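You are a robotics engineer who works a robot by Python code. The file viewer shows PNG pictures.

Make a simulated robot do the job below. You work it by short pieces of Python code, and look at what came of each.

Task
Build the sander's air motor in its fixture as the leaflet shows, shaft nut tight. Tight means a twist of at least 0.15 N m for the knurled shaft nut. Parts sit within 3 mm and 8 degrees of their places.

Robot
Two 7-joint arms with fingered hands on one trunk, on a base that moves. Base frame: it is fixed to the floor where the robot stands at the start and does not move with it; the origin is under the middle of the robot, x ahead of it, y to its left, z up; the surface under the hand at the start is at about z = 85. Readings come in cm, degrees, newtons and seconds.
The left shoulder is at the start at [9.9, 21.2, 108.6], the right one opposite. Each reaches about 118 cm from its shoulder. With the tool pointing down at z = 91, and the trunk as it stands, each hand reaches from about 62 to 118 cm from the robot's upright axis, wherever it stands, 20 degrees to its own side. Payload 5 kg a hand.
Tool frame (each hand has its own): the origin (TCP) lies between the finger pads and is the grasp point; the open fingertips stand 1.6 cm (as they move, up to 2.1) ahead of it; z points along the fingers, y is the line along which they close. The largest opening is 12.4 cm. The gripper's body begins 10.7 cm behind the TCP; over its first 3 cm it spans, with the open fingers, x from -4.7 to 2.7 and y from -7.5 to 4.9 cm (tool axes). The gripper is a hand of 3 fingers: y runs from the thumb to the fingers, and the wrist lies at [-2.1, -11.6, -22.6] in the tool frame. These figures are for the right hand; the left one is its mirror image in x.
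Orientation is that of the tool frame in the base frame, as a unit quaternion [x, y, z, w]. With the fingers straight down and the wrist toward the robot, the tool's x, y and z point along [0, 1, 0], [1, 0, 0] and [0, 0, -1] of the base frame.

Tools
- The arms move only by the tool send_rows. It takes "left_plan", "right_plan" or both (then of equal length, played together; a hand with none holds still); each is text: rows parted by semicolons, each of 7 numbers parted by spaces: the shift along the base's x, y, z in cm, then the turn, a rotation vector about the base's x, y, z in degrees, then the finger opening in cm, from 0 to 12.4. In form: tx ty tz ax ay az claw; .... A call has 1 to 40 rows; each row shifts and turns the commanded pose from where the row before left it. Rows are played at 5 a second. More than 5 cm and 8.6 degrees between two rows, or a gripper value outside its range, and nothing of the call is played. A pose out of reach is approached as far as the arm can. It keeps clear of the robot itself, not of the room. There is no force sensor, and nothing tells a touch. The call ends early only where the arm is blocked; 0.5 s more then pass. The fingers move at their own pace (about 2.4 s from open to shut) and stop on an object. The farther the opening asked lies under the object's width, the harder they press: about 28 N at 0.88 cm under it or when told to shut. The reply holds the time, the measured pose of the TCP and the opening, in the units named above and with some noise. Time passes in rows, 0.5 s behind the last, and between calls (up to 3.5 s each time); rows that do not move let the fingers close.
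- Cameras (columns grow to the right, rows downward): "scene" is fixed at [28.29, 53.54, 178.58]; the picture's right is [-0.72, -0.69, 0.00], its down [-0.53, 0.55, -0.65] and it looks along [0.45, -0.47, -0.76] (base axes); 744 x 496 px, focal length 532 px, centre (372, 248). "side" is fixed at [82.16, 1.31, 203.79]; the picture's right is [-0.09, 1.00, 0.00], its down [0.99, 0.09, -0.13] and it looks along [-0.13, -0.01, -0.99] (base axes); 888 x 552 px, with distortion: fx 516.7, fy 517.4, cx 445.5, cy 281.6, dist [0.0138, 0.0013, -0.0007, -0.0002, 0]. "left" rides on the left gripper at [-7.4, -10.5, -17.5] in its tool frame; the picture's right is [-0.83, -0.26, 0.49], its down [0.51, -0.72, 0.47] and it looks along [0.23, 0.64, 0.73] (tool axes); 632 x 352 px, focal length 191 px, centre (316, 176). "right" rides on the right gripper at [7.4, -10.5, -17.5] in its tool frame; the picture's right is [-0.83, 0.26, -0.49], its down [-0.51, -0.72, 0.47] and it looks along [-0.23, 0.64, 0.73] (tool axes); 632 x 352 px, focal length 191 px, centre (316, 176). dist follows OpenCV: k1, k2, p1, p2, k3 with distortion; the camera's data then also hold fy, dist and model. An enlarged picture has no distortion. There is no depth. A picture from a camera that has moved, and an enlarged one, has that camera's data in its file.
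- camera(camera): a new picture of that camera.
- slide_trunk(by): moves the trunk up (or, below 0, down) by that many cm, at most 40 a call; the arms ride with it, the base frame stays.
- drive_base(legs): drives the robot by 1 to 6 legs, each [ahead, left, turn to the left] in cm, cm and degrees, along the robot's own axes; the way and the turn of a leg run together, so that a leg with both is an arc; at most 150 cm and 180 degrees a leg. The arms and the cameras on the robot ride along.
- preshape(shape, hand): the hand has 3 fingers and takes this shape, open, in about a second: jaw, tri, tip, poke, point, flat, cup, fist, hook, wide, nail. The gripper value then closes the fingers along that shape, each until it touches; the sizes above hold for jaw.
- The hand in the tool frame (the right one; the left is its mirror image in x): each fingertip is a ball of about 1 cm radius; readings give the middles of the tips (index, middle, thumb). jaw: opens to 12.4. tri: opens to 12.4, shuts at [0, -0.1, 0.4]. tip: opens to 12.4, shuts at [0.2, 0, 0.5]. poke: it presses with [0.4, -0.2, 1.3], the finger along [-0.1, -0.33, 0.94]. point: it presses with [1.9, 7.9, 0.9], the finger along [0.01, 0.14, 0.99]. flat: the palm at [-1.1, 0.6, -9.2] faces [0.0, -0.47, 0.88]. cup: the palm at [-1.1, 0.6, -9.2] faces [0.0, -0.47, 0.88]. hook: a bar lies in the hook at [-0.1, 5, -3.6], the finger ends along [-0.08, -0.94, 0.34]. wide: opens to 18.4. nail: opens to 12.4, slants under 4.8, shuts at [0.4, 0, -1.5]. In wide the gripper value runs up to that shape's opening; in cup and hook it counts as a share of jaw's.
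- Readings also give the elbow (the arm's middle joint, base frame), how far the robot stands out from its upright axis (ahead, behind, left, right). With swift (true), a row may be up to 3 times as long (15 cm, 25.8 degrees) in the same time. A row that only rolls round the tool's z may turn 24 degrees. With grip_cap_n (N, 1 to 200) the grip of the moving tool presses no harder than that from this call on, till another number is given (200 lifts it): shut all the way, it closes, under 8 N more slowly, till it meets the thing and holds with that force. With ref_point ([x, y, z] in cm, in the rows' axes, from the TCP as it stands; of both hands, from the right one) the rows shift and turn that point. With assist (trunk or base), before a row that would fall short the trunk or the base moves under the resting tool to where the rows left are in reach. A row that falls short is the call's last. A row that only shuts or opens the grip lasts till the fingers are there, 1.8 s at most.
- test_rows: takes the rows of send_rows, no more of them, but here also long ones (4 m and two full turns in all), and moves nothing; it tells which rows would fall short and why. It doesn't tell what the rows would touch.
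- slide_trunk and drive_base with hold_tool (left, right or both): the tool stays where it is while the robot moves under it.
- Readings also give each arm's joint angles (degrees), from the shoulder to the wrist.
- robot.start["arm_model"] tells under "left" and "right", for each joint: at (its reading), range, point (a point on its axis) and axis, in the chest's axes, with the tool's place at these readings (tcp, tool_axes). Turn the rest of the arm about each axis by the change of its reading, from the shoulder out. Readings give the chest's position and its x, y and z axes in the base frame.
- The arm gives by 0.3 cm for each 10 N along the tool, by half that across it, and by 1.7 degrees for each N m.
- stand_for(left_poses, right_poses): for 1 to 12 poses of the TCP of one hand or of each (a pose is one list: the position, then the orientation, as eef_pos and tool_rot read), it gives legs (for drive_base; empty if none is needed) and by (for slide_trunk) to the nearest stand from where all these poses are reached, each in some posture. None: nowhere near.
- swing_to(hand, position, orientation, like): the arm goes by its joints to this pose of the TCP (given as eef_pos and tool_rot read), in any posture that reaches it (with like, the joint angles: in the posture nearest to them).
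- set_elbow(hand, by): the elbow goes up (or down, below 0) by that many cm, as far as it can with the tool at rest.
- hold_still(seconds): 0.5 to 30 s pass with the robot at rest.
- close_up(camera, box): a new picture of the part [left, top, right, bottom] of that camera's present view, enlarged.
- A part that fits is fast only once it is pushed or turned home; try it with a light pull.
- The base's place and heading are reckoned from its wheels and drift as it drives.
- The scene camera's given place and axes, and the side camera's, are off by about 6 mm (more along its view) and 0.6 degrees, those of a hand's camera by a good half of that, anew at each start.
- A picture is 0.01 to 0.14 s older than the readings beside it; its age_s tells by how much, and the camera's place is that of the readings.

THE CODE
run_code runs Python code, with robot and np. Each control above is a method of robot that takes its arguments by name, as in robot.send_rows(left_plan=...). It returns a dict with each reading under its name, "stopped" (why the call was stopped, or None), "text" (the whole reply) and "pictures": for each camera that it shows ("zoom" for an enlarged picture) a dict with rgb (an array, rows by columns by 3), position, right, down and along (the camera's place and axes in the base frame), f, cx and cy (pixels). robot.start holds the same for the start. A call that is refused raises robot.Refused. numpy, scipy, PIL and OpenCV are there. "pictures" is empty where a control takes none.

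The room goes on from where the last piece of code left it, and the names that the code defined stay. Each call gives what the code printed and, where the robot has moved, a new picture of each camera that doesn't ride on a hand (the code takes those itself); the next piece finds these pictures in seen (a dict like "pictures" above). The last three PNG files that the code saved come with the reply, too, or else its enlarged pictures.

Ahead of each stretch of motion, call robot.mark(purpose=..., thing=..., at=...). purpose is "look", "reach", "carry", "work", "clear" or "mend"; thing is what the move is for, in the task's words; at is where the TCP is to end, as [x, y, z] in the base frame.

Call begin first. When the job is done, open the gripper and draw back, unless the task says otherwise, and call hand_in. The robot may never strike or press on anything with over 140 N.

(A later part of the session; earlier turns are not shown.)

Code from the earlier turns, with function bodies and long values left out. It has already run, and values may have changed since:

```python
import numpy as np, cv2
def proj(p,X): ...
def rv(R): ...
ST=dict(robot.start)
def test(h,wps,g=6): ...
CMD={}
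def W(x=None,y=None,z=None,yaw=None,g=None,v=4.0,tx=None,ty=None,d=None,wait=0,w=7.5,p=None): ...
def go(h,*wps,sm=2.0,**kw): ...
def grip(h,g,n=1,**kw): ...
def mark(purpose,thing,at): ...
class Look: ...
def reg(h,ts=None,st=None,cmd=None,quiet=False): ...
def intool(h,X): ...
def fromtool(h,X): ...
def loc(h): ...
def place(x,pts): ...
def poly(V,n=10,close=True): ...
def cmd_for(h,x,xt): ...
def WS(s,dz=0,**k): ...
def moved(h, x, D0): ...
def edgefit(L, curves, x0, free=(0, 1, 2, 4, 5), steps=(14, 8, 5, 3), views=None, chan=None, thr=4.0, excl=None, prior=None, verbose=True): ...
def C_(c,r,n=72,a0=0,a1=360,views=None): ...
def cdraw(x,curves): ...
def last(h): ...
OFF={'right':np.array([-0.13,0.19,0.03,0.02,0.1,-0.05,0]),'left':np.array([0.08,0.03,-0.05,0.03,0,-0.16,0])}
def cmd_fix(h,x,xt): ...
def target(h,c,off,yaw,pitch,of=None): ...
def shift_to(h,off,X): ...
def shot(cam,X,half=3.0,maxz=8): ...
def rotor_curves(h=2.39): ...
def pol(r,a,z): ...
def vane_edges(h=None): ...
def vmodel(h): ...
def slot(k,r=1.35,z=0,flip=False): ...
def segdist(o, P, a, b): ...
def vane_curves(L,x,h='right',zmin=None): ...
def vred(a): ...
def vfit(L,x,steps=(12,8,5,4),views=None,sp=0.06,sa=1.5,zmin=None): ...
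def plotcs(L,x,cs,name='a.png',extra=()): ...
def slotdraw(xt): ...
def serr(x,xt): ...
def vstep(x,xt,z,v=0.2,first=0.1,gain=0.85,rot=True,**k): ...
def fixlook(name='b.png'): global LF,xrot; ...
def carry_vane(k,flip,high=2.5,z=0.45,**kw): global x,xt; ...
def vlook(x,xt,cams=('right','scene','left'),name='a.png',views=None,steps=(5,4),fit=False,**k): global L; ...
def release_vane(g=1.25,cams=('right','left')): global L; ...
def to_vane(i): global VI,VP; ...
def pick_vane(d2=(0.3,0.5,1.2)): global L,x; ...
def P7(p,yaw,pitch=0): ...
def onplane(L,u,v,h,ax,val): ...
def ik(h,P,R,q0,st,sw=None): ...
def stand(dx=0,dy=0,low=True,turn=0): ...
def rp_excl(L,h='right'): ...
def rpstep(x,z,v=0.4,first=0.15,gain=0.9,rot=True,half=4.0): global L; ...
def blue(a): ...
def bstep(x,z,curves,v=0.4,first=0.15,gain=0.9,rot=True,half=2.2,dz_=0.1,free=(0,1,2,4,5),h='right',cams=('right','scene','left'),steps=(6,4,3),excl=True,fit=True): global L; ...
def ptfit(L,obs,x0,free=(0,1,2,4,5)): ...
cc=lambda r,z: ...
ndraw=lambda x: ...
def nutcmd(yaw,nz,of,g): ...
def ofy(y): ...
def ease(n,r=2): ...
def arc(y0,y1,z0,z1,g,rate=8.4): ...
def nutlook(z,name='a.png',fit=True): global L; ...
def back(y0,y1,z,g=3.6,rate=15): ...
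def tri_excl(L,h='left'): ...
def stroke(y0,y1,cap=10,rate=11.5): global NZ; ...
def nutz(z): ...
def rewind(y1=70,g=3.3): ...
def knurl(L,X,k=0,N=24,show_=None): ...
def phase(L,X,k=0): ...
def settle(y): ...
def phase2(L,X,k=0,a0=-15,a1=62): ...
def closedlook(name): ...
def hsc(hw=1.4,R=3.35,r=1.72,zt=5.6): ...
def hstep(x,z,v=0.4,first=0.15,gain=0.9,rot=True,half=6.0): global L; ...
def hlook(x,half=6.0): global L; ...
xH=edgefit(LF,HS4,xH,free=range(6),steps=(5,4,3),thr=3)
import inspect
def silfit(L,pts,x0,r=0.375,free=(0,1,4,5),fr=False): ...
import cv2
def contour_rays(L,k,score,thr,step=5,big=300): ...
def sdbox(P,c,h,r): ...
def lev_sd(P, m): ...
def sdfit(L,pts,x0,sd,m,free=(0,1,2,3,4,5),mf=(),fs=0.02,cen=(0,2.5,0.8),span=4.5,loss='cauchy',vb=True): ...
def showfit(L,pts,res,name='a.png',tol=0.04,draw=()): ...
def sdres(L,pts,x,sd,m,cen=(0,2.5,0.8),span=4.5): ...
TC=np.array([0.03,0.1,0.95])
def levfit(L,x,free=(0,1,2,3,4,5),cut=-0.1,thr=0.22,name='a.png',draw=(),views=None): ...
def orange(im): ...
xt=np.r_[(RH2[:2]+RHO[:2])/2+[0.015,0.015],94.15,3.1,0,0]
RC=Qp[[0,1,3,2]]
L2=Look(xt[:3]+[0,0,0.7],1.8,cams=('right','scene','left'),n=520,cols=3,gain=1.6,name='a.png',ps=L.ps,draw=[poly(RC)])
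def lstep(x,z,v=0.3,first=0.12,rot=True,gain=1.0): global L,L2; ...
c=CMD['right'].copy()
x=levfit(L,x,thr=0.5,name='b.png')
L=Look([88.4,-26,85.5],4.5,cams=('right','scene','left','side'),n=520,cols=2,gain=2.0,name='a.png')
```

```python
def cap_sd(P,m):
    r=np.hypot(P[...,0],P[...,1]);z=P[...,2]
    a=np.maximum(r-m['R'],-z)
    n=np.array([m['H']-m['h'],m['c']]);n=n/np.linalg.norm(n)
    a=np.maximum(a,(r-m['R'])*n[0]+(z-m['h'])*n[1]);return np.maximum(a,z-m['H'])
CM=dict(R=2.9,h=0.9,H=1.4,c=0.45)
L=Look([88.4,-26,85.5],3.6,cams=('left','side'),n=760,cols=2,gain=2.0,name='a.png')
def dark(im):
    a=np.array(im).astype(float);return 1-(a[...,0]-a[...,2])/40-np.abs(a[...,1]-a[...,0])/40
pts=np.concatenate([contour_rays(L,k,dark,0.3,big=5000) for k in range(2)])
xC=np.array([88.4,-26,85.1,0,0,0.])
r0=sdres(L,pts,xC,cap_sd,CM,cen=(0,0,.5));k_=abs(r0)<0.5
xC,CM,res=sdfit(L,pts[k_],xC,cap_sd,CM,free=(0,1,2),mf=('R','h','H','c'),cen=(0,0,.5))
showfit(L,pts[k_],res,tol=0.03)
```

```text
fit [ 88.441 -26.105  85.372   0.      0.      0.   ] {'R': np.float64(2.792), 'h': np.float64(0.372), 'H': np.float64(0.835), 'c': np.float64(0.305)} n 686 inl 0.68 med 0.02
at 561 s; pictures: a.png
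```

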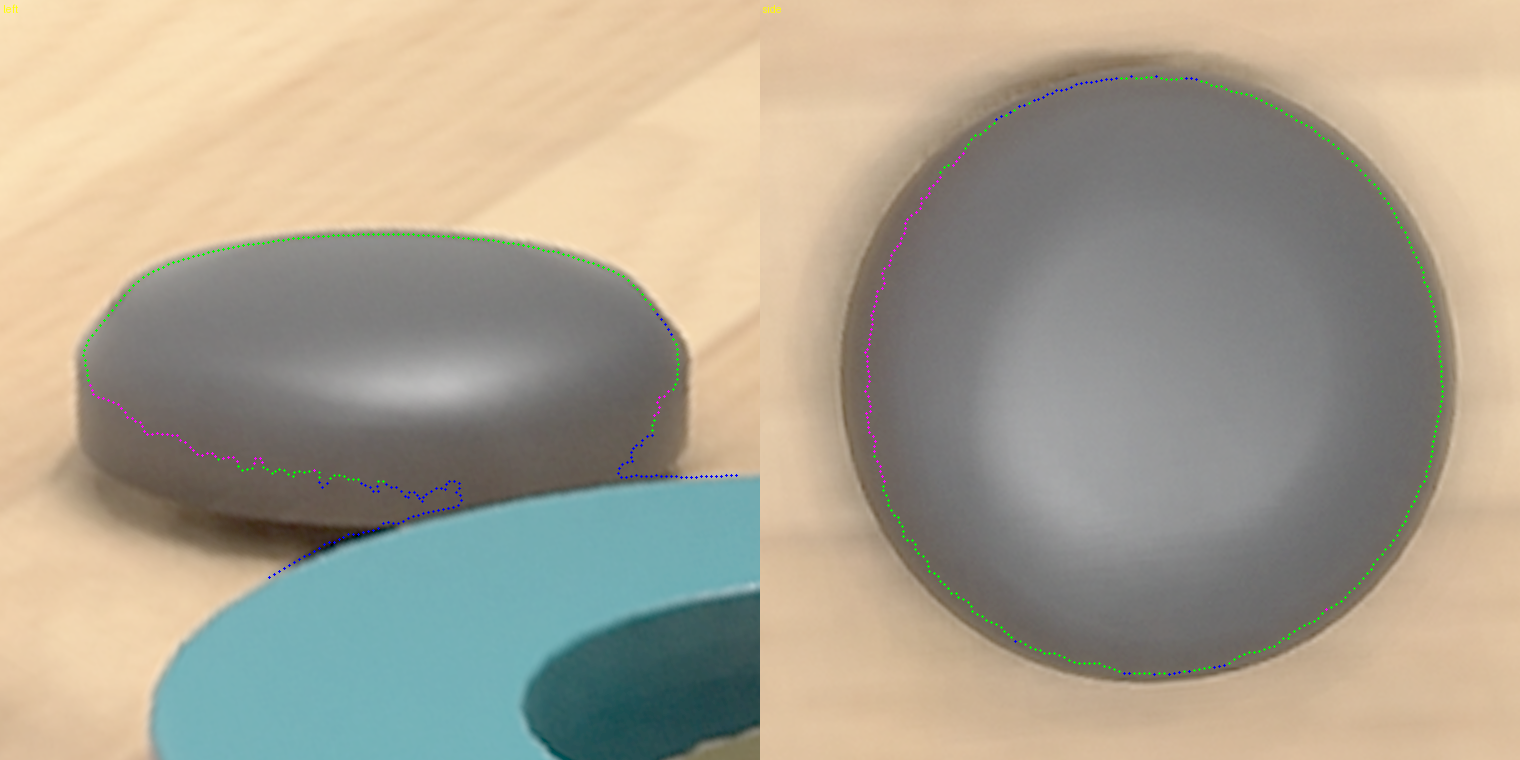

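```python
pts=np.array([(76,360),(76,400),(77,430),(90,460),(130,490),(200,512),(280,524),(340,527),(690,360),(689,400),(688,432),(675,460),(100,315),(125,285),(150,265),(220,243),(300,232),(380,229),(470,233),(560,248),(620,268),(650,295),(675,328),
 (840,375),(1456,378),(1148,683),(1148,66),(930,592),(1366,595),(1367,160),(930,158)],float)
xC,CM,res=sdfit(L,pts,[88.4,-26.05,84.95,0,0,0],cap_sd,dict(R=2.9,h=0.9,H=1.4,c=0.45),free=(0,1,2),mf=('R','h','H','c'),cen=(0,0,.5));print(res.round(2))
CC=[C_([0,0,0],CM['R'],121,0,363),C_([0,0,CM['h']],CM['R'],121,0,363),C_([0,0,CM['H']],CM['R']-CM['c'],121,0,363)]
L.plot('a.png',draw=cdraw(xC,CC))
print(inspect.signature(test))
```

```text
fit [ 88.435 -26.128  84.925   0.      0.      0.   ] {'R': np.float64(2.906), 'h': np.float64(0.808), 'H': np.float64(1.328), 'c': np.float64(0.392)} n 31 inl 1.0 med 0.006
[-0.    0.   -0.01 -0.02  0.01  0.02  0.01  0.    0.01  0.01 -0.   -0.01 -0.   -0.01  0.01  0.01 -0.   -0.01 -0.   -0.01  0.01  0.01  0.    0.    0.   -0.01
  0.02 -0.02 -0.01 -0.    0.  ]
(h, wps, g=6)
at 561 s; pictures: a.png
```

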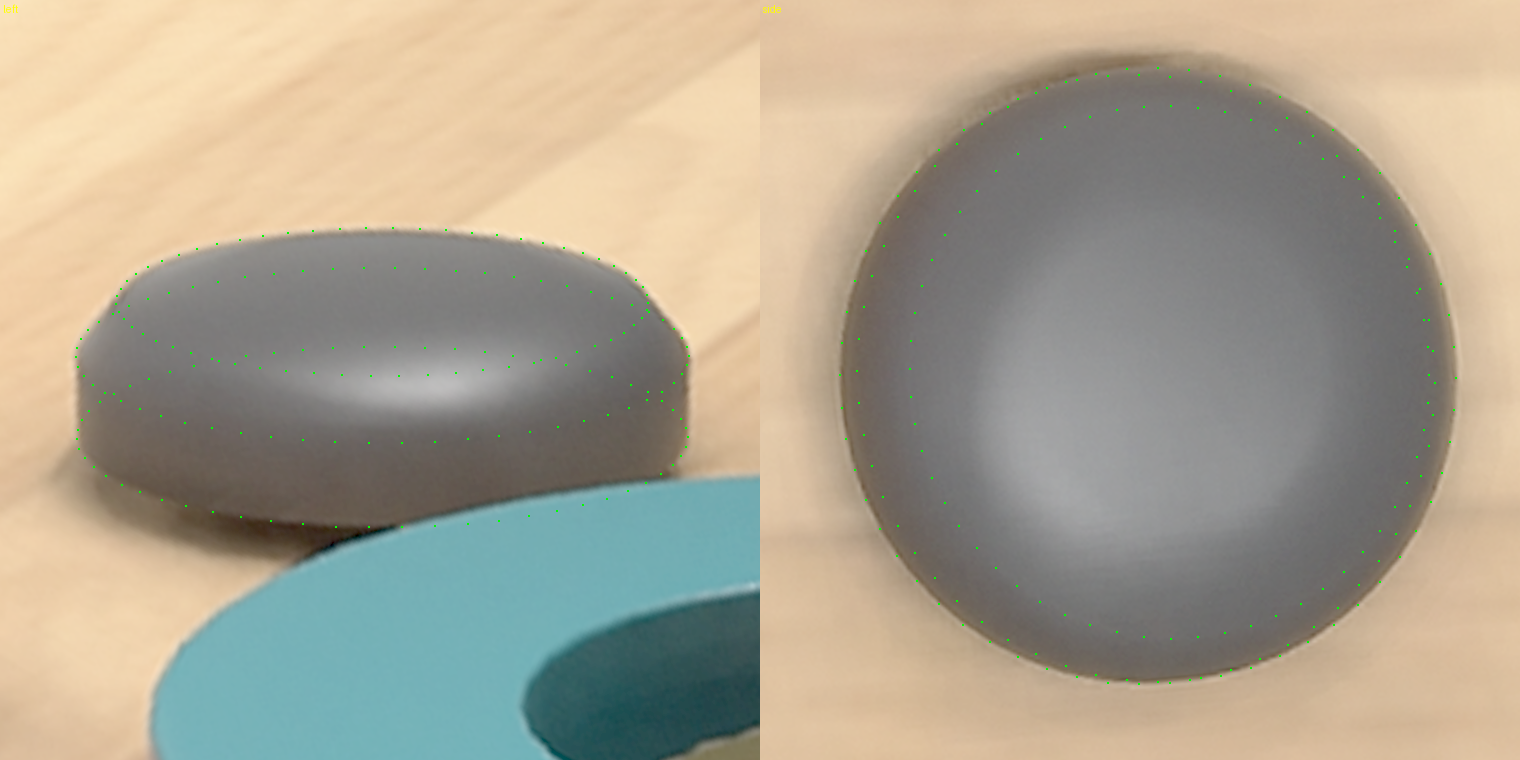

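```python
OFF['right'][:6]=[0.2,0.26,0.0,0.3,0.0,0.2]
cg=np.r_[xC[:2],85.75]
s=target('right',cg,TC,-6,-1.3);s[6]=8.2;print(s)
mark('reach','cap',s[:3])
c=CMD['right'].copy()
wps=[W(x=c[0]+5,y=c[1]-6,z=c[2]-0.3,yaw=0,g=7.5,v=3.5),W(x=s[0]-1.5,y=s[1]+1.5,z=s[2]+6,yaw=s[3],tx=s[4],ty=s[5],g=8.2,v=4),WS(s,1.8,v=2)]
print(go('right',*wps,quiet=True))
loc('right');reg('left',quiet=True);print(ST['right_fingertips'],ST['right_gripper_width'],ST['stopped'])
L=Look(cg+[0,0,0.6],6,cams=('right','scene','left'),n=520,cols=3,gain=1.6,name='a.png',draw=cdraw(xC,CC))
```

```text
[ 88.111 -26.406  86.697  -6.3    -0.136  -1.493   8.2  ]
{'stopped': None, 'text': "t: 564.0\nleft_eef_pos: [74.84, 25.29, 90.43]\nleft_tool_rot: [0.933, 0.338, 0.041, 0.117]\nleft_gripper_width: 4.95\nleft_shape: tri\nleft_fingertips: [[-1.18, 3.58, 0.56], [1.29, 3.46, 0.48], [0.01, -3.56, 0.45]]\nleft_joint angles: [126.9, 67.5, -104.5, 106.8, 106.5, -30.4, -22.3]\nleft_elbow: [29.77, 64.22, 117.24]\nright_eef_pos: [88.25, -26.2, 88.54]\nright_tool_rot: [0.743, 0.669, 0.006, 0.006]\nright_gripper_width: 8.32\nright_shape: tri\nright_fingertips: [[1.35, 4.98, 0.5], [-1.22, 5.03, 0.48], [-0.01, -5.13, 0.34]]\nright_joint angles: [124.8, 49.4, -100.4, 93.9, -122.1, 59.5, -118.2]\nright_elbow: [42.32, -55.07, 117.32]\nright joints allow a turn about the tool's z of: [320.0, -30.0]\ntrunk travel left (down, up): [-35.2, 21.1]\nrobot x, y, heading: [-0.38, -0.04, -0.1]\nstands out: [97.0, 28.3, 72.6, 63.9]\nchest position: [6.7, 0.04, 117.51]\nchest axes: [[0.8464, 0.0017, -0.5325], [-0.0021, 1.0, -0.0001], [0.5325, 0.0012, 0.8464]]", 't': 564.0, 'left_eef_pos': [74.84, 25.29, 90.43], 'left_tool_rot': [0.933, 0.338, 0.041, 0.117], 'left_gripper_width': 4.95, 'left_shape': 'tri', 'left_fingertips': [[-1.18, 3.58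, 0.56], [1.29, 3.46, 0.48], [0.01, -3.56, 0.45]], 'left_joint angles': [126.9, 67.5, -104.5, 106.8, 106.5, -30.4, -22.3], 'left_elbow': [29.77, 64.22, 117.24], 'right_eef_pos': [88.25, -26.2, 88.54], 'right_tool_rot': [0.743, 0.669, 0.006, 0.006], 'right_gripper_width': 8.32, 'right_shape': 'tri', 'right_fingertips': [[1.35, 4.98, 0.5], [-1.22, 5.03, 0.48], [-0.01, -5.13, 0.34]], 'right_joint angles': [124.8, 49.4, -100.4, 93.9, -122.1, 59.5, -118.2], 'right_elbow': [42.32, -55.07, 117.32], "right joints allow a turn about the tool's z of": [320.0, -30.0], 'trunk travel left (down, up)': [-35.2, 21.1], 'robot x, y, heading': [-0.38, -0.04, -0.1], 'stands out': [97.0, 28.3, 72.6, 63.9], 'chest position': [6.7, 0.04, 117.51], 'chest axes': [[0.8464, 0.0017, -0.5325], [-0.0021, 1.0, -0.0001], [0.5325, 0.0012, 0.8464]], 'pictures': {}}
right n 131 vis [ 88.49 -26.09  88.55  -5.93   0.1   -1.09] vis-cmd [0.37 0.32 0.05 0.37 0.24 0.41] vis-read [ 0.24  0.11  0.01  0.07  0.15 -0.11]
[[1.35, 4.98, 0.5], [-1.22, 5.03, 0.48], [-0.01, -5.13, 0.34]] 8.32 None
at 564 s; pictures: scene, side, a.png
```

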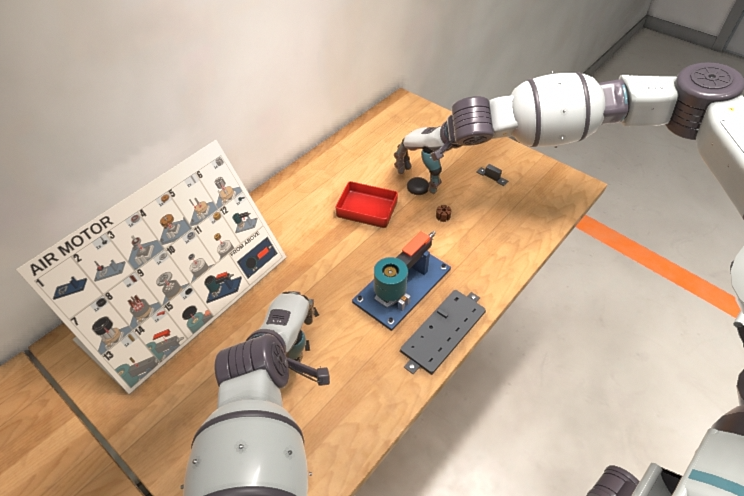

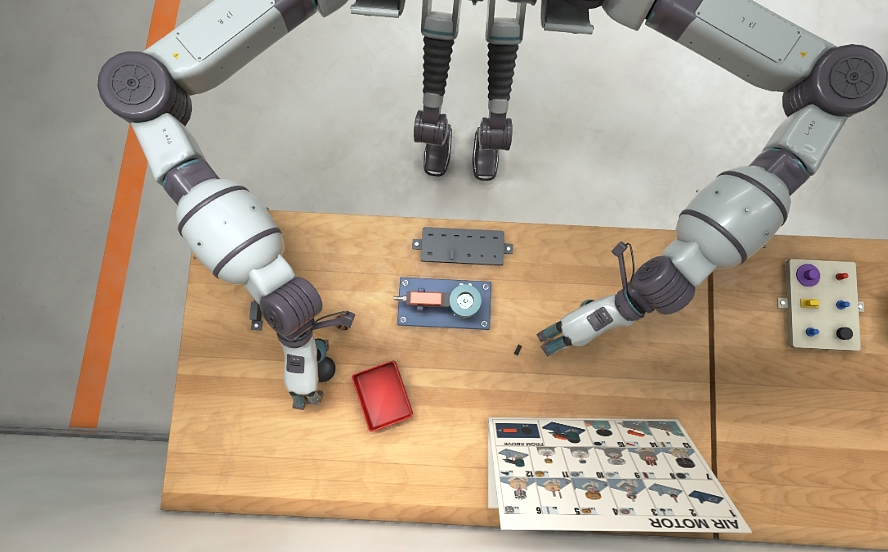

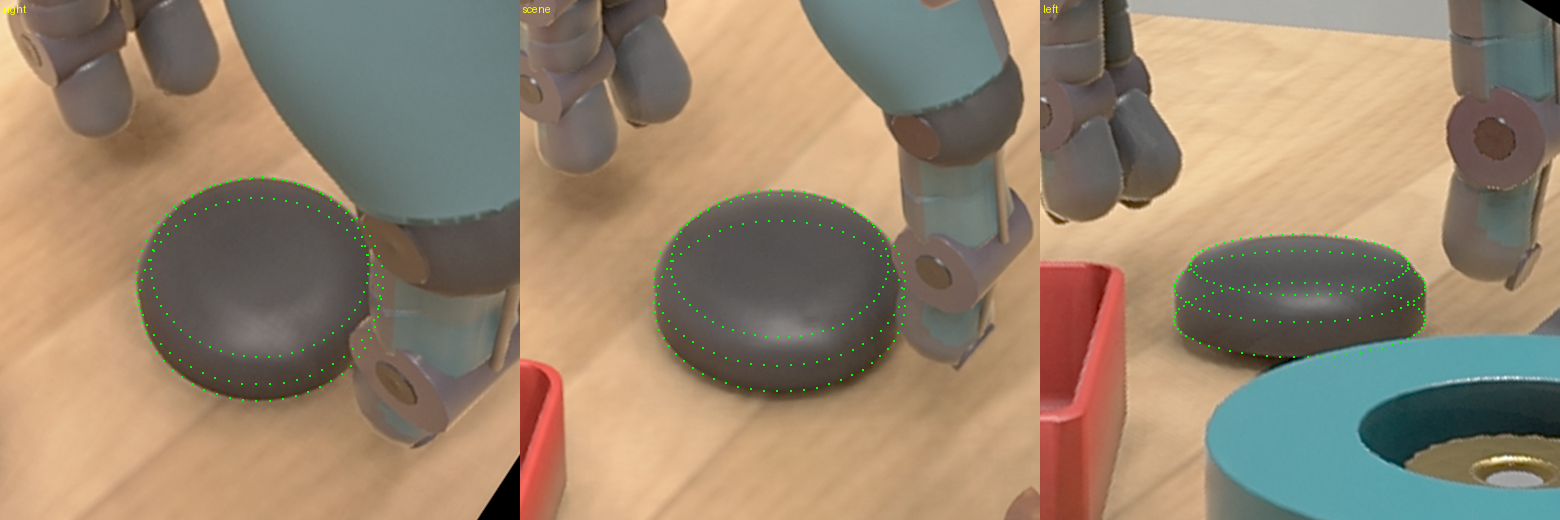

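```python
for q in [((417,446),(960,366),(1510,289)),((640,126),(1135,208)),((566,174),(1065,221))]:
    p=L.tri(*q);print(p,intool('right',p[0]))
for q in [((95,100),(577,133),(1082,180)),((183,57),(653,85),(1143,163)),((392,400),(945,325),(1483,240))]:
    p=L.tri(*q);print('ball',p,intool('right',p[0]))
print(shift_to('right',TC,cg))
```

```text
(array([ 82.853, -25.486,  86.572]), array([0.087, 0.054, 0.075])) [ 0.011 -5.7    1.875]
(array([ 93.679, -27.66 ,  86.593]), array([0.024, 0.024])) [-1.033  5.29   2.055]
(array([ 93.948, -25.031,  86.85 ]), array([0.089, 0.089])) [1.61  5.291 1.808]
ball (array([ 93.853, -25.528,  87.754]), array([0.043, 0.035, 0.008])) [1.109 5.265 0.901]
ball (array([ 93.65 , -28.084,  87.624]), array([0.024, 0.022, 0.004])) [-1.454  5.324  1.022]
ball (array([ 83.483, -25.454,  87.588]), array([0.089, 0.173, 0.092])) [ 0.112 -5.058  0.87 ]
[-0.171 -0.061 -1.854]
at 564 s; pictures: none, as the robot has not moved
```

```python
d=shift_to('right',TC,cg);c=CMD['right'].copy()
go('right',W(x=c[0]+d[0],y=c[1]+d[1],z=c[2]-1.3,g=7.4,v=0.9),W(z=c[2]-1.98,g=7.0,v=0.35),quiet=True)
grip('right',0,n=5,grip_cap_n=9)
loc('right');reg('left',quiet=True);print(ST['right_fingertips'],ST['right_gripper_width'],ST['stopped'])
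L=Look(cg+[0,0,0.3],5,cams=('right','scene','left'),n=520,cols=3,gain=1.6,name='a.png',draw=cdraw(xC,CC))
```

```text
right t 567.6 meas [ 87.93 -26.05  86.73  -6.     0.03  -0.89   4.9 ] err [-0.01  0.42  0.21  0.3   0.17  0.6 ] tips [[1.2, 3.35, 0.45], [-1.24, 3.23, 0.52], [-0.08, -3.79, 0.41]]
right n 119 vis [ 88.19 -25.98  86.66  -5.92   0.11  -1.  ] vis-cmd [0.25 0.49 0.14 0.38 0.24 0.49] vis-read [ 0.26  0.07 -0.07  0.08  0.07 -0.11]
[[1.2, 3.35, 0.45], [-1.24, 3.23, 0.52], [-0.08, -3.79, 0.41]] 4.9 None
at 568 s; pictures: scene, side, a.png
```

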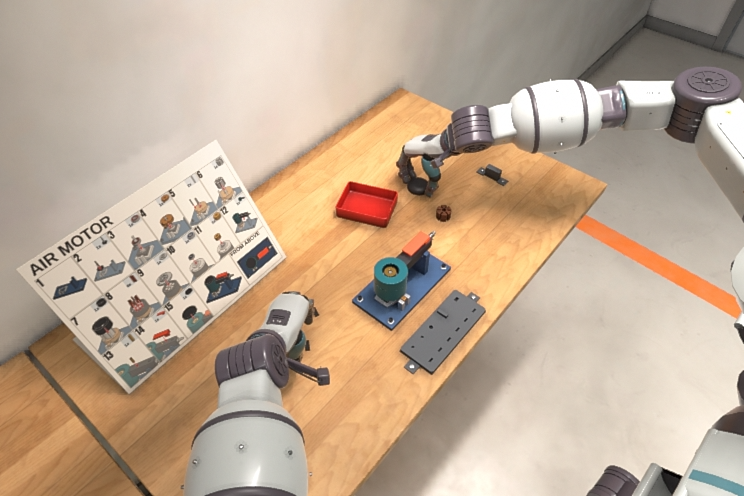

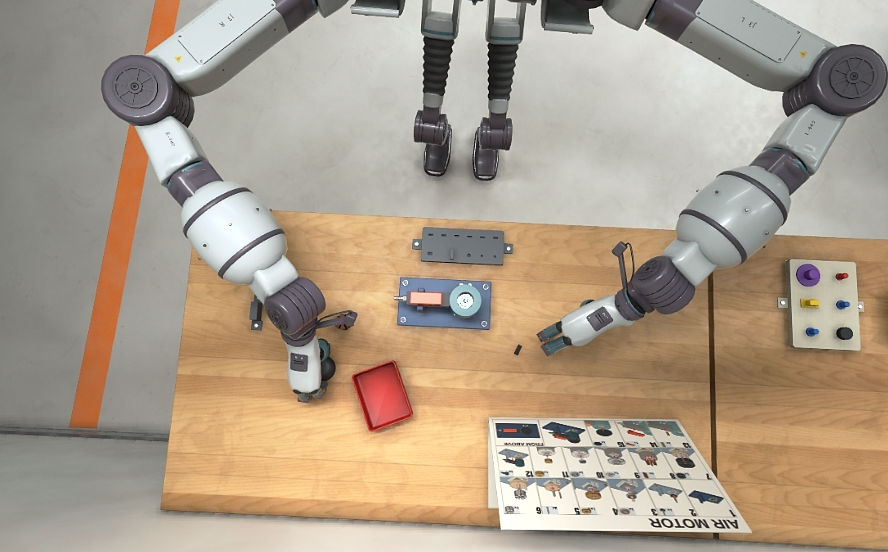

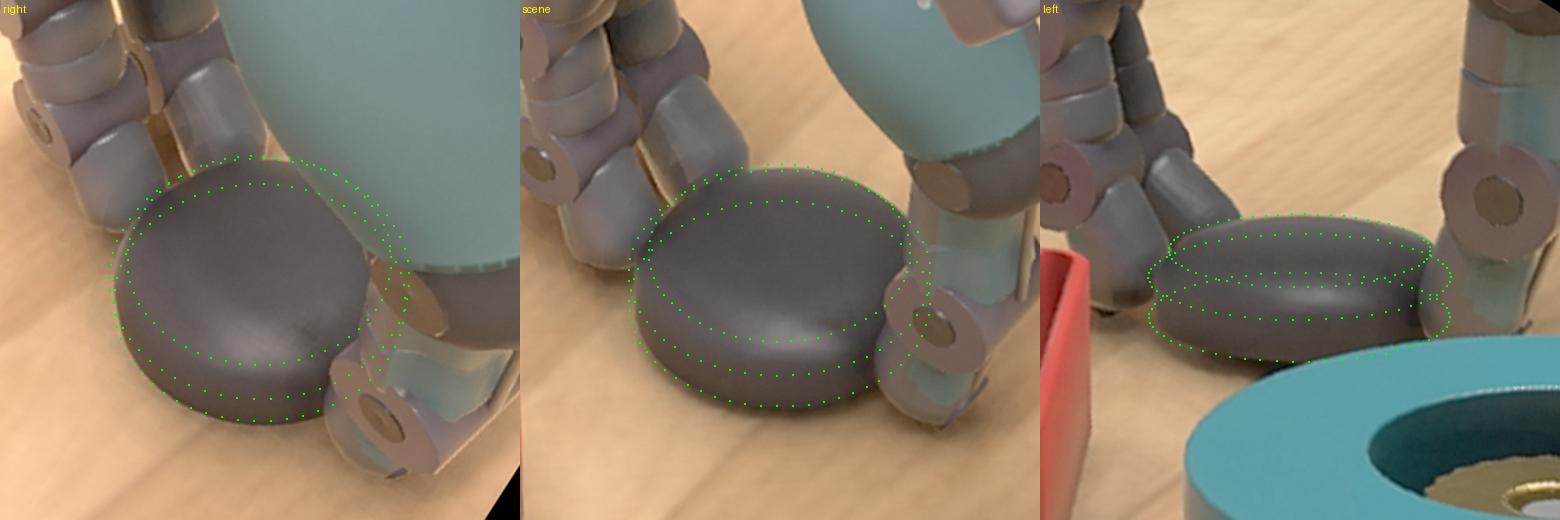

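```python
D0=last('right');c=CMD['right'].copy()
mark('carry','cap',[70.7,4.3,96.3])
go('right',W(z=c[2]+0.9,v=0.4),W(x=c[0]-0.5,y=c[1]+0.8,z=c[2]+5.0,v=1.2),quiet=True)
loc('right');reg('left',quiet=True);print(ST['right_fingertips'],ST['right_gripper_width'],ST['stopped'])
x=moved('right',xC+[-0.04,0.03,0,0,0,0],D0);print(x.round(3))
L=Look(x[:3]+[0,0,0.5],4.2,cams=('right','scene','left','side'),n=620,cols=2,gain=1.8,name='a.png',draw=cdraw(x,CC))
```

```text
right n 164 vis [ 87.67 -25.25  91.53  -5.94   0.09  -1.16] vis-cmd [0.23 0.42 0.01 0.36 0.23 0.33] vis-read [ 0.28  0.14 -0.02 -0.03  0.08  0.06]
[[1.2, 3.35, 0.45], [-1.24, 3.23, 0.52], [-0.08, -3.79, 0.41]] 4.88 None
[ 87.884 -25.369  89.793  -0.021  -0.013  -0.153]
at 570 s; pictures: scene, side, a.png
```

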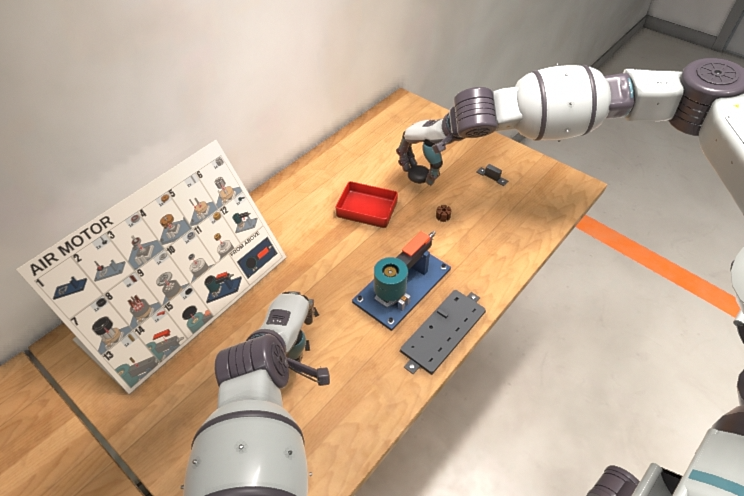

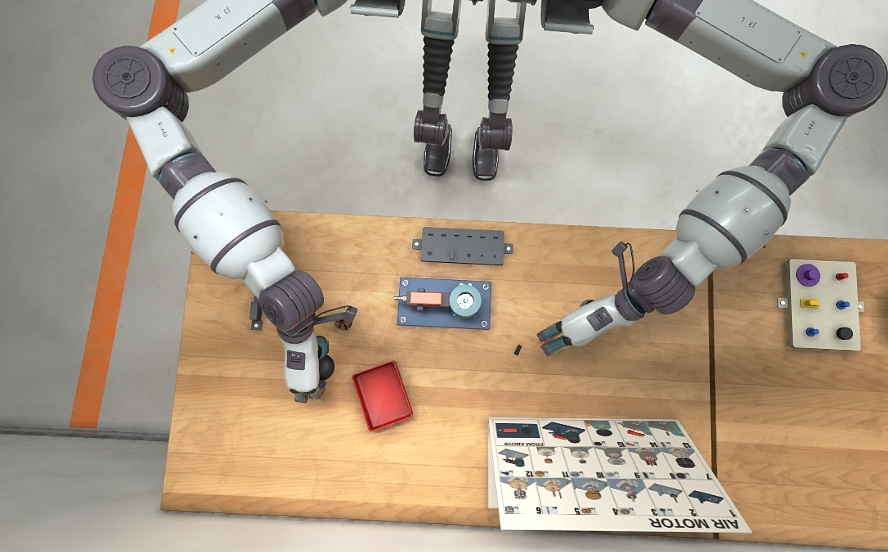

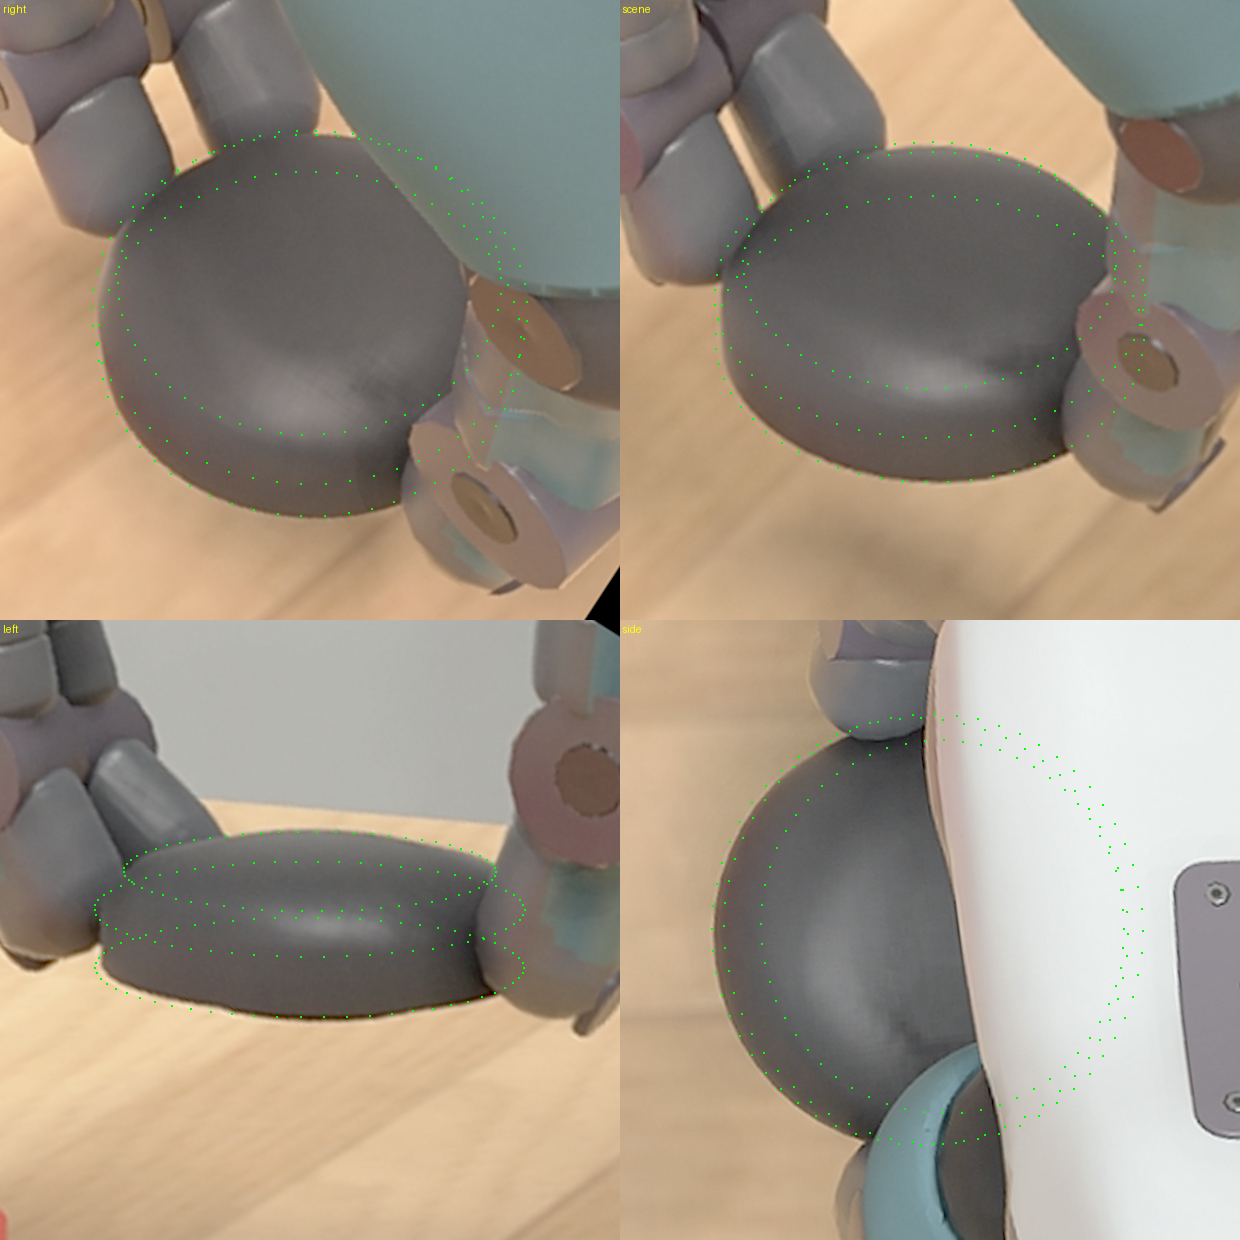

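```python
pts=np.array([(99,310),(104,360),(125,420),(170,475),(240,508),(320,518),(380,508),(125,222),(195,167),(330,134),
 (722,300),(724,340),(745,400),(800,448),(870,475),(940,482),(1020,470),(1060,455),(930,146),(1020,160),(1080,192),(770,203),
 (102,945),(102,962),(130,985),(180,1000),(470,998),(240,836),(320,829),(400,834),(470,850),
 (712,930),(730,840),(790,765),(840,738),(735,1025),(790,1100),(850,1133)],float)
x2,CM2,res=sdfit(L,pts,x,cap_sd,CM,free=(0,1,2,4,5),cen=(0,0,.5));print(res.round(2));x=x2
L3=Look([70.7,4.3,94.55],4.0,cams=('side','scene','left'),n=520,cols=3,gain=1.4,name=None)
HT=[C_([0,0,0],1.7,121,0,363)]
xh=edgefit(L3,HT,[70.7,4.3,94.55,0,0,0],free=(0,1,2),steps=(8,5,3))
L3.plot('a.png',draw=cdraw(xh,HT+[C_([0,0,0],3.35,121,0,363)]));print(xh,xH)
```

```text
fit [ 87.8   -25.387  89.81   -0.021   1.288  -0.304] {} n 38 inl 0.84 med 0.017
[-0.02 -0.01 -0.01  0.04  0.02  0.01 -0.02  0.02 -0.03 -0.   -0.01 -0.04 -0.01  0.01  0.02  0.02 -0.   -0.01 -0.02 -0.02 -0.03  0.01 -0.01 -0.01 -0.02  0.
 -0.02 -0.    0.06  0.06  0.02  0.03  0.07  0.06  0.03 -0.01 -0.01 -0.05]
fit [70.742  4.285 94.523  0.     0.     0.   ] inliers {0: '37/45', 1: '27/29', 2: '52/54'}
[70.742  4.285 94.523  0.     0.     0.   ] [70.77   4.225 88.523  3.029 -0.383 -1.166]
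at 570 s; pictures: a.png
```

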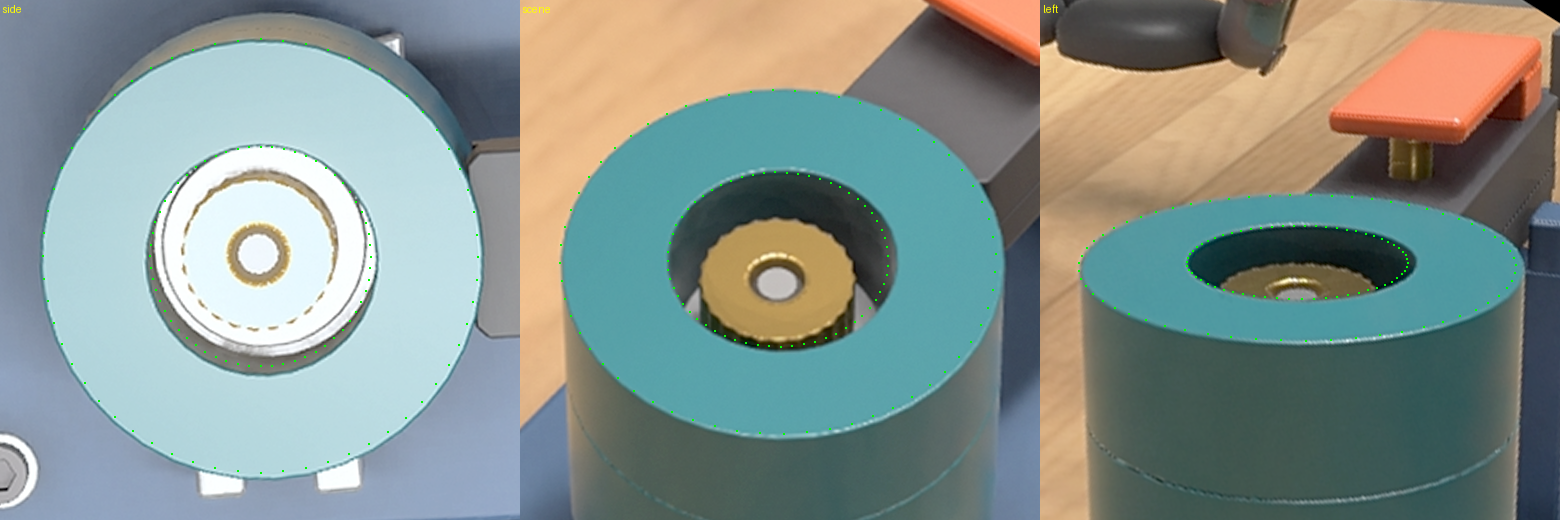

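```python
HT=[C_([0,0,0],1.77,121,0,363),C_([0,0,0],3.38,121,0,363)]
xh=edgefit(L3,HT,[70.7,4.26,94.54,0,0,0],free=(0,1,2,4,5),steps=(6,4,3));print(xh)
xt=np.r_[xh[:3],x[3],xh[4]*0.7,xh[5]*0.7]
OFF['right'][:6]=[0.03,0.45,0.05,0.33,0.05,0.22]
t=xt.copy();t[2]+=1.1
D0=last('right');xb=x.copy();s=cmd_fix('right',x,t);print(s)
mark('carry','cap',s[:3]-[0,0,1.1])
c=CMD['right'].copy()
go('right',W(x=c[0]-4,y=c[1]+8,z=s[2]+0.5,v=3.5),W(x=s[0]+4.5,y=s[1]-6,z=s[2]+2.8,v=3.5),WS(s,1.4,v=2.2),WS(s,v=0.6),quiet=True)
loc('right');reg('left',quiet=True);print(ST['right_fingertips'],ST['right_gripper_width'],ST['stopped'])
x=moved('right',xb,D0);print(x.round(3),(x-xt).round(3))
L=Look(x[:3]+[0,0,-0.1],4.2,cams=('right','scene','left','side'),n=620,cols=2,gain=1.8,name='a.png',draw=cdraw(x,CC)+cdraw(xh,HT))
```

```text
fit [70.668  4.271 94.527  0.    -0.565 -0.18 ] inliers {0: '140/160', 1: '124/136', 2: '92/104'}
[70.668  4.271 94.527  0.    -0.565 -0.18 ]
[70.515  4.011 97.29  -6.257 -1.639 -1.2    0.   ]
right n 142 vis [70.48  4.51 97.33 -6.09 -1.32 -0.84] vis-cmd [-0.03  0.5   0.04  0.17  0.32  0.36] vis-read [ 0.18  0.16  0.11  0.07  0.18 -0.11]
[[1.2, 3.35, 0.45], [-1.24, 3.23, 0.52], [-0.08, -3.79, 0.41]] 4.87 None
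[70.599  4.325 95.62  -0.186 -0.128  0.015] [-0.069  0.054  1.093 -0.164  0.268  0.141]
at 573 s; pictures: scene, side, a.png
```

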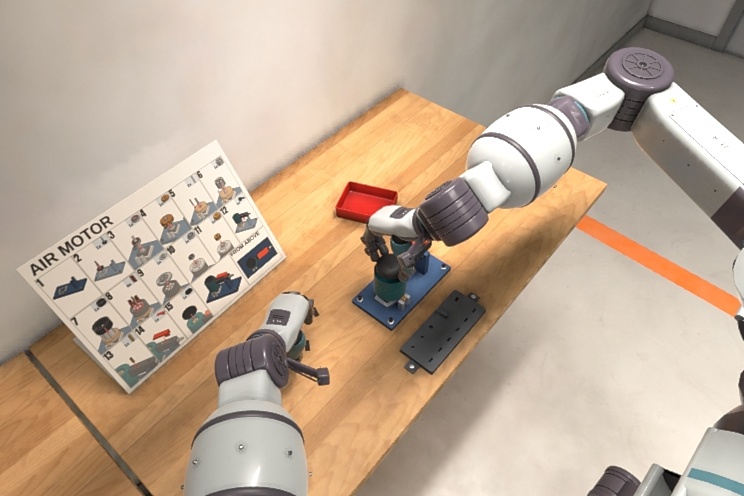

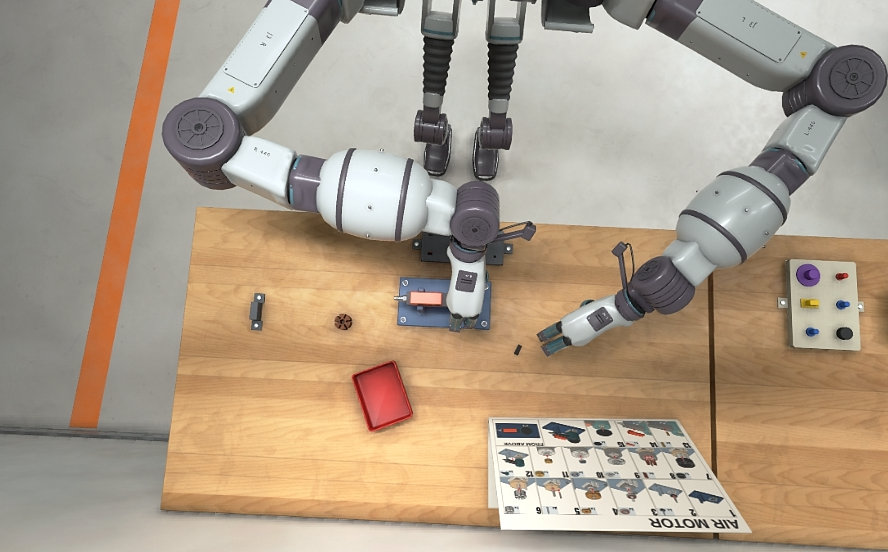

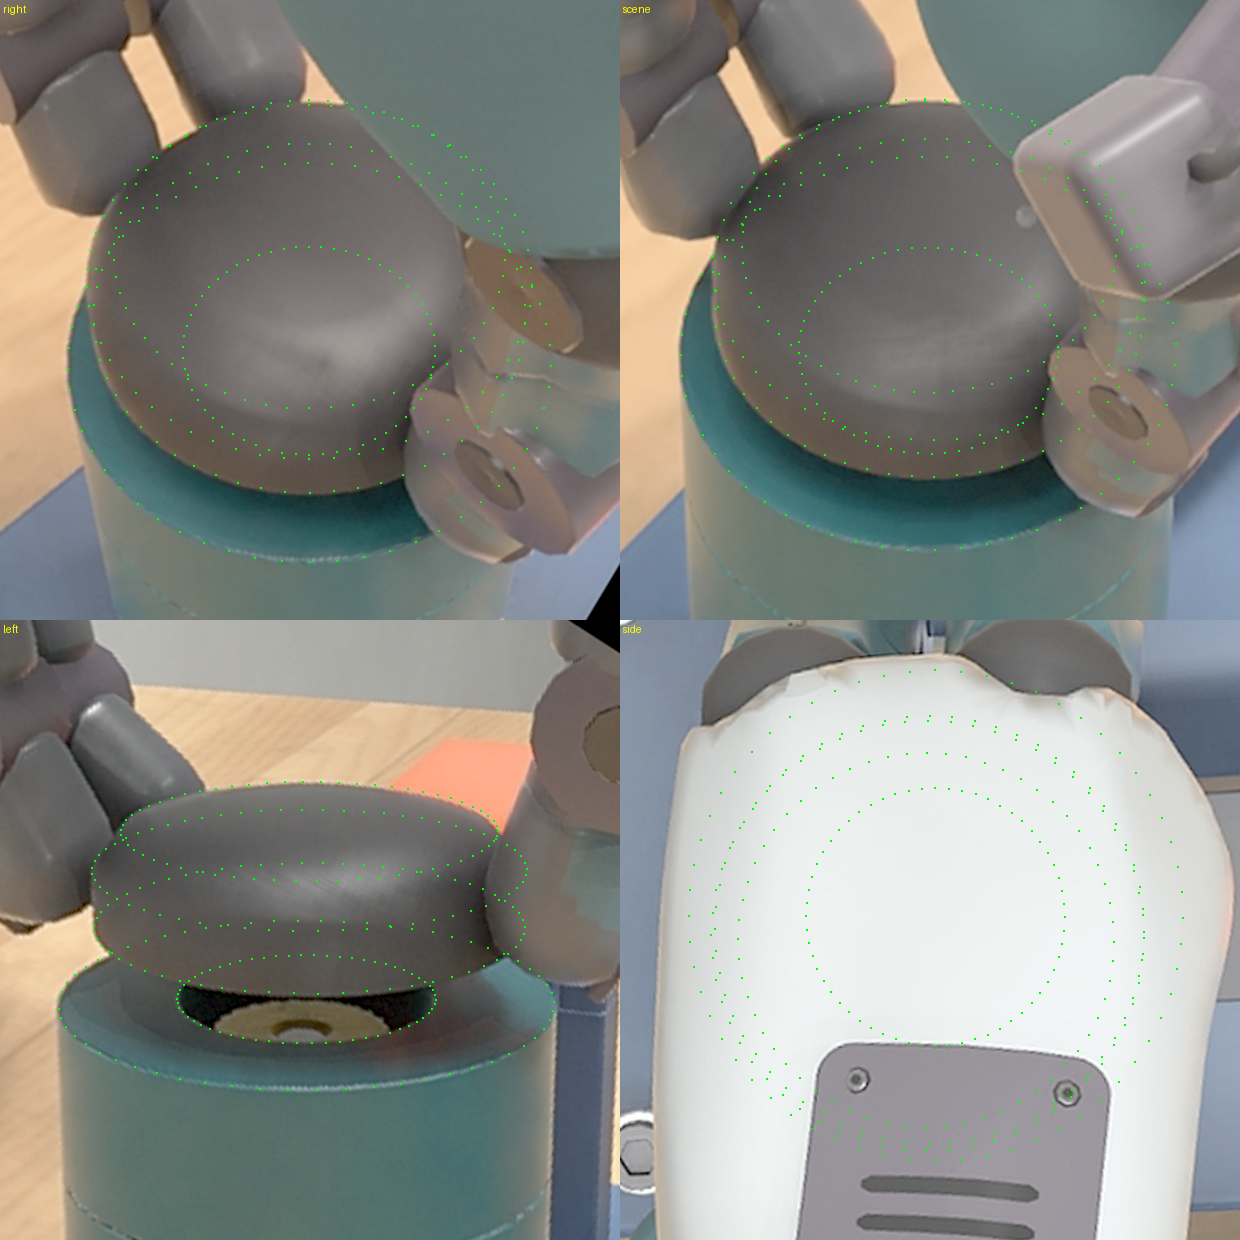

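```python
def capfit(L,x,views=(0,1,2),free=(0,1,2,4,5),name='a.png',W_=5):
    # outline points near the predicted silhouette, away from the fingers
    pts=[];ex=tri_excl(L,'right')
    for k in views:
        V=L.V[k];uv=np.concatenate([proj(V,place(x,c[0])) for c in CC])-0.5
        hull=cv2.convexHull(uv.astype(np.float32))[:,0];cen=hull.mean(0)
        im=cv2.GaussianBlur(np.array(L.ims[k]).astype(np.float32),(0,0),1.2)
        P=np.concatenate([np.linspace(a,b,max(1,int(np.linalg.norm(b-a)/9)),endpoint=False) for a,b in zip(hull,np.roll(hull,-1,0))])
        Tn=np.roll(P,-2,0)-np.roll(P,2,0);N=np.c_[Tn[:,1],-Tn[:,0]];N/=np.linalg.norm(N,axis=1)[:,None]
        for p,n in zip(P,N):
            o,d=L.ray(p[0]+(k%L.cols)*L.n,p[1]+(k//L.cols)*L.n)
            if min(np.linalg.norm(np.cross(fromtool('right',np.array(t)+[0,0,dz])-o,d)) for t in ST['right_fingertips'] for dz in (0.5,-1,-2.5))<1.45: continue
            t=np.arange(-W_-1,W_+1.1,0.5);q=p+t[:,None]*n
            if q.min()<1 or q.max()>L.n-2: continue
            v=cv2.remap(im,q[:,0].astype(np.float32)[None],q[:,1].astype(np.float32)[None],cv2.INTER_LINEAR)[0]
            g=np.linalg.norm(v[4:]-v[:-4],axis=1);i=g.argmax()
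            if g[i]>9 and 0<i<len(g)-1: pts.append(p+t[i+2]*n+[(k%L.cols)*L.n,(k//L.cols)*L.n])
    pts=np.array(pts);x,_,res=sdfit(L,pts,x,cap_sd,CM,free=free,cen=(0,0,.5));showfit(L,pts,res,tol=0.03,name=name);return x
x2=capfit(L,x,name='b.png');print((x2-xt).round(3))
x[:3]=(x[:3]+2*x2[:3])/3
D0=last('right');xb=x.copy();c=CMD['right'].copy();d=xt[:3]-x[:3]
go('right',W(x=c[0]+d[0],y=c[1]+d[1],z=c[2]-0.15,v=0.25),W(z=c[2]+d[2]+0.48,v=0.3),quiet=True)
loc('right');reg('left',quiet=True);print(ST['right_fingertips'],ST['right_gripper_width'],ST['stopped'])
x=moved('right',xb,D0);print(x.round(3),(x-xt).round(3))
L=Look(x[:3]+[0,0,0.1],4.0,cams=('right','scene','left'),n=520,cols=3,gain=1.8,name=None)
x2=capfit(L,x);print((x2-xt).round(3))
```

```text
fit [70.624  4.359 95.598 -0.186 -0.102 -0.671] {} n 137 inl 1.0 med 0.004
[-0.044  0.087  1.072 -0.164  0.293 -0.545]
right n 142 vis [70.57  4.42 96.67 -6.09 -1.31 -0.87] vis-cmd [ 0.    0.49 -0.03  0.17  0.33  0.33] vis-read [-0.    0.28  0.06  0.07  0.19 -0.14]
[[1.2, 3.35, 0.45], [-1.24, 3.23, 0.52], [-0.08, -3.79, 0.41]] 4.87 None
[70.704  4.261 94.937 -0.181 -0.116 -0.023] [ 0.037 -0.01   0.41  -0.16   0.279  0.103]
fit [70.707  4.274 94.934 -0.181  0.022 -0.469] {} n 144 inl 0.98 med 0.003
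[ 0.039  0.003  0.407 -0.16   0.417 -0.343]
at 574 s; pictures: scene, side, b.png, a.png
```

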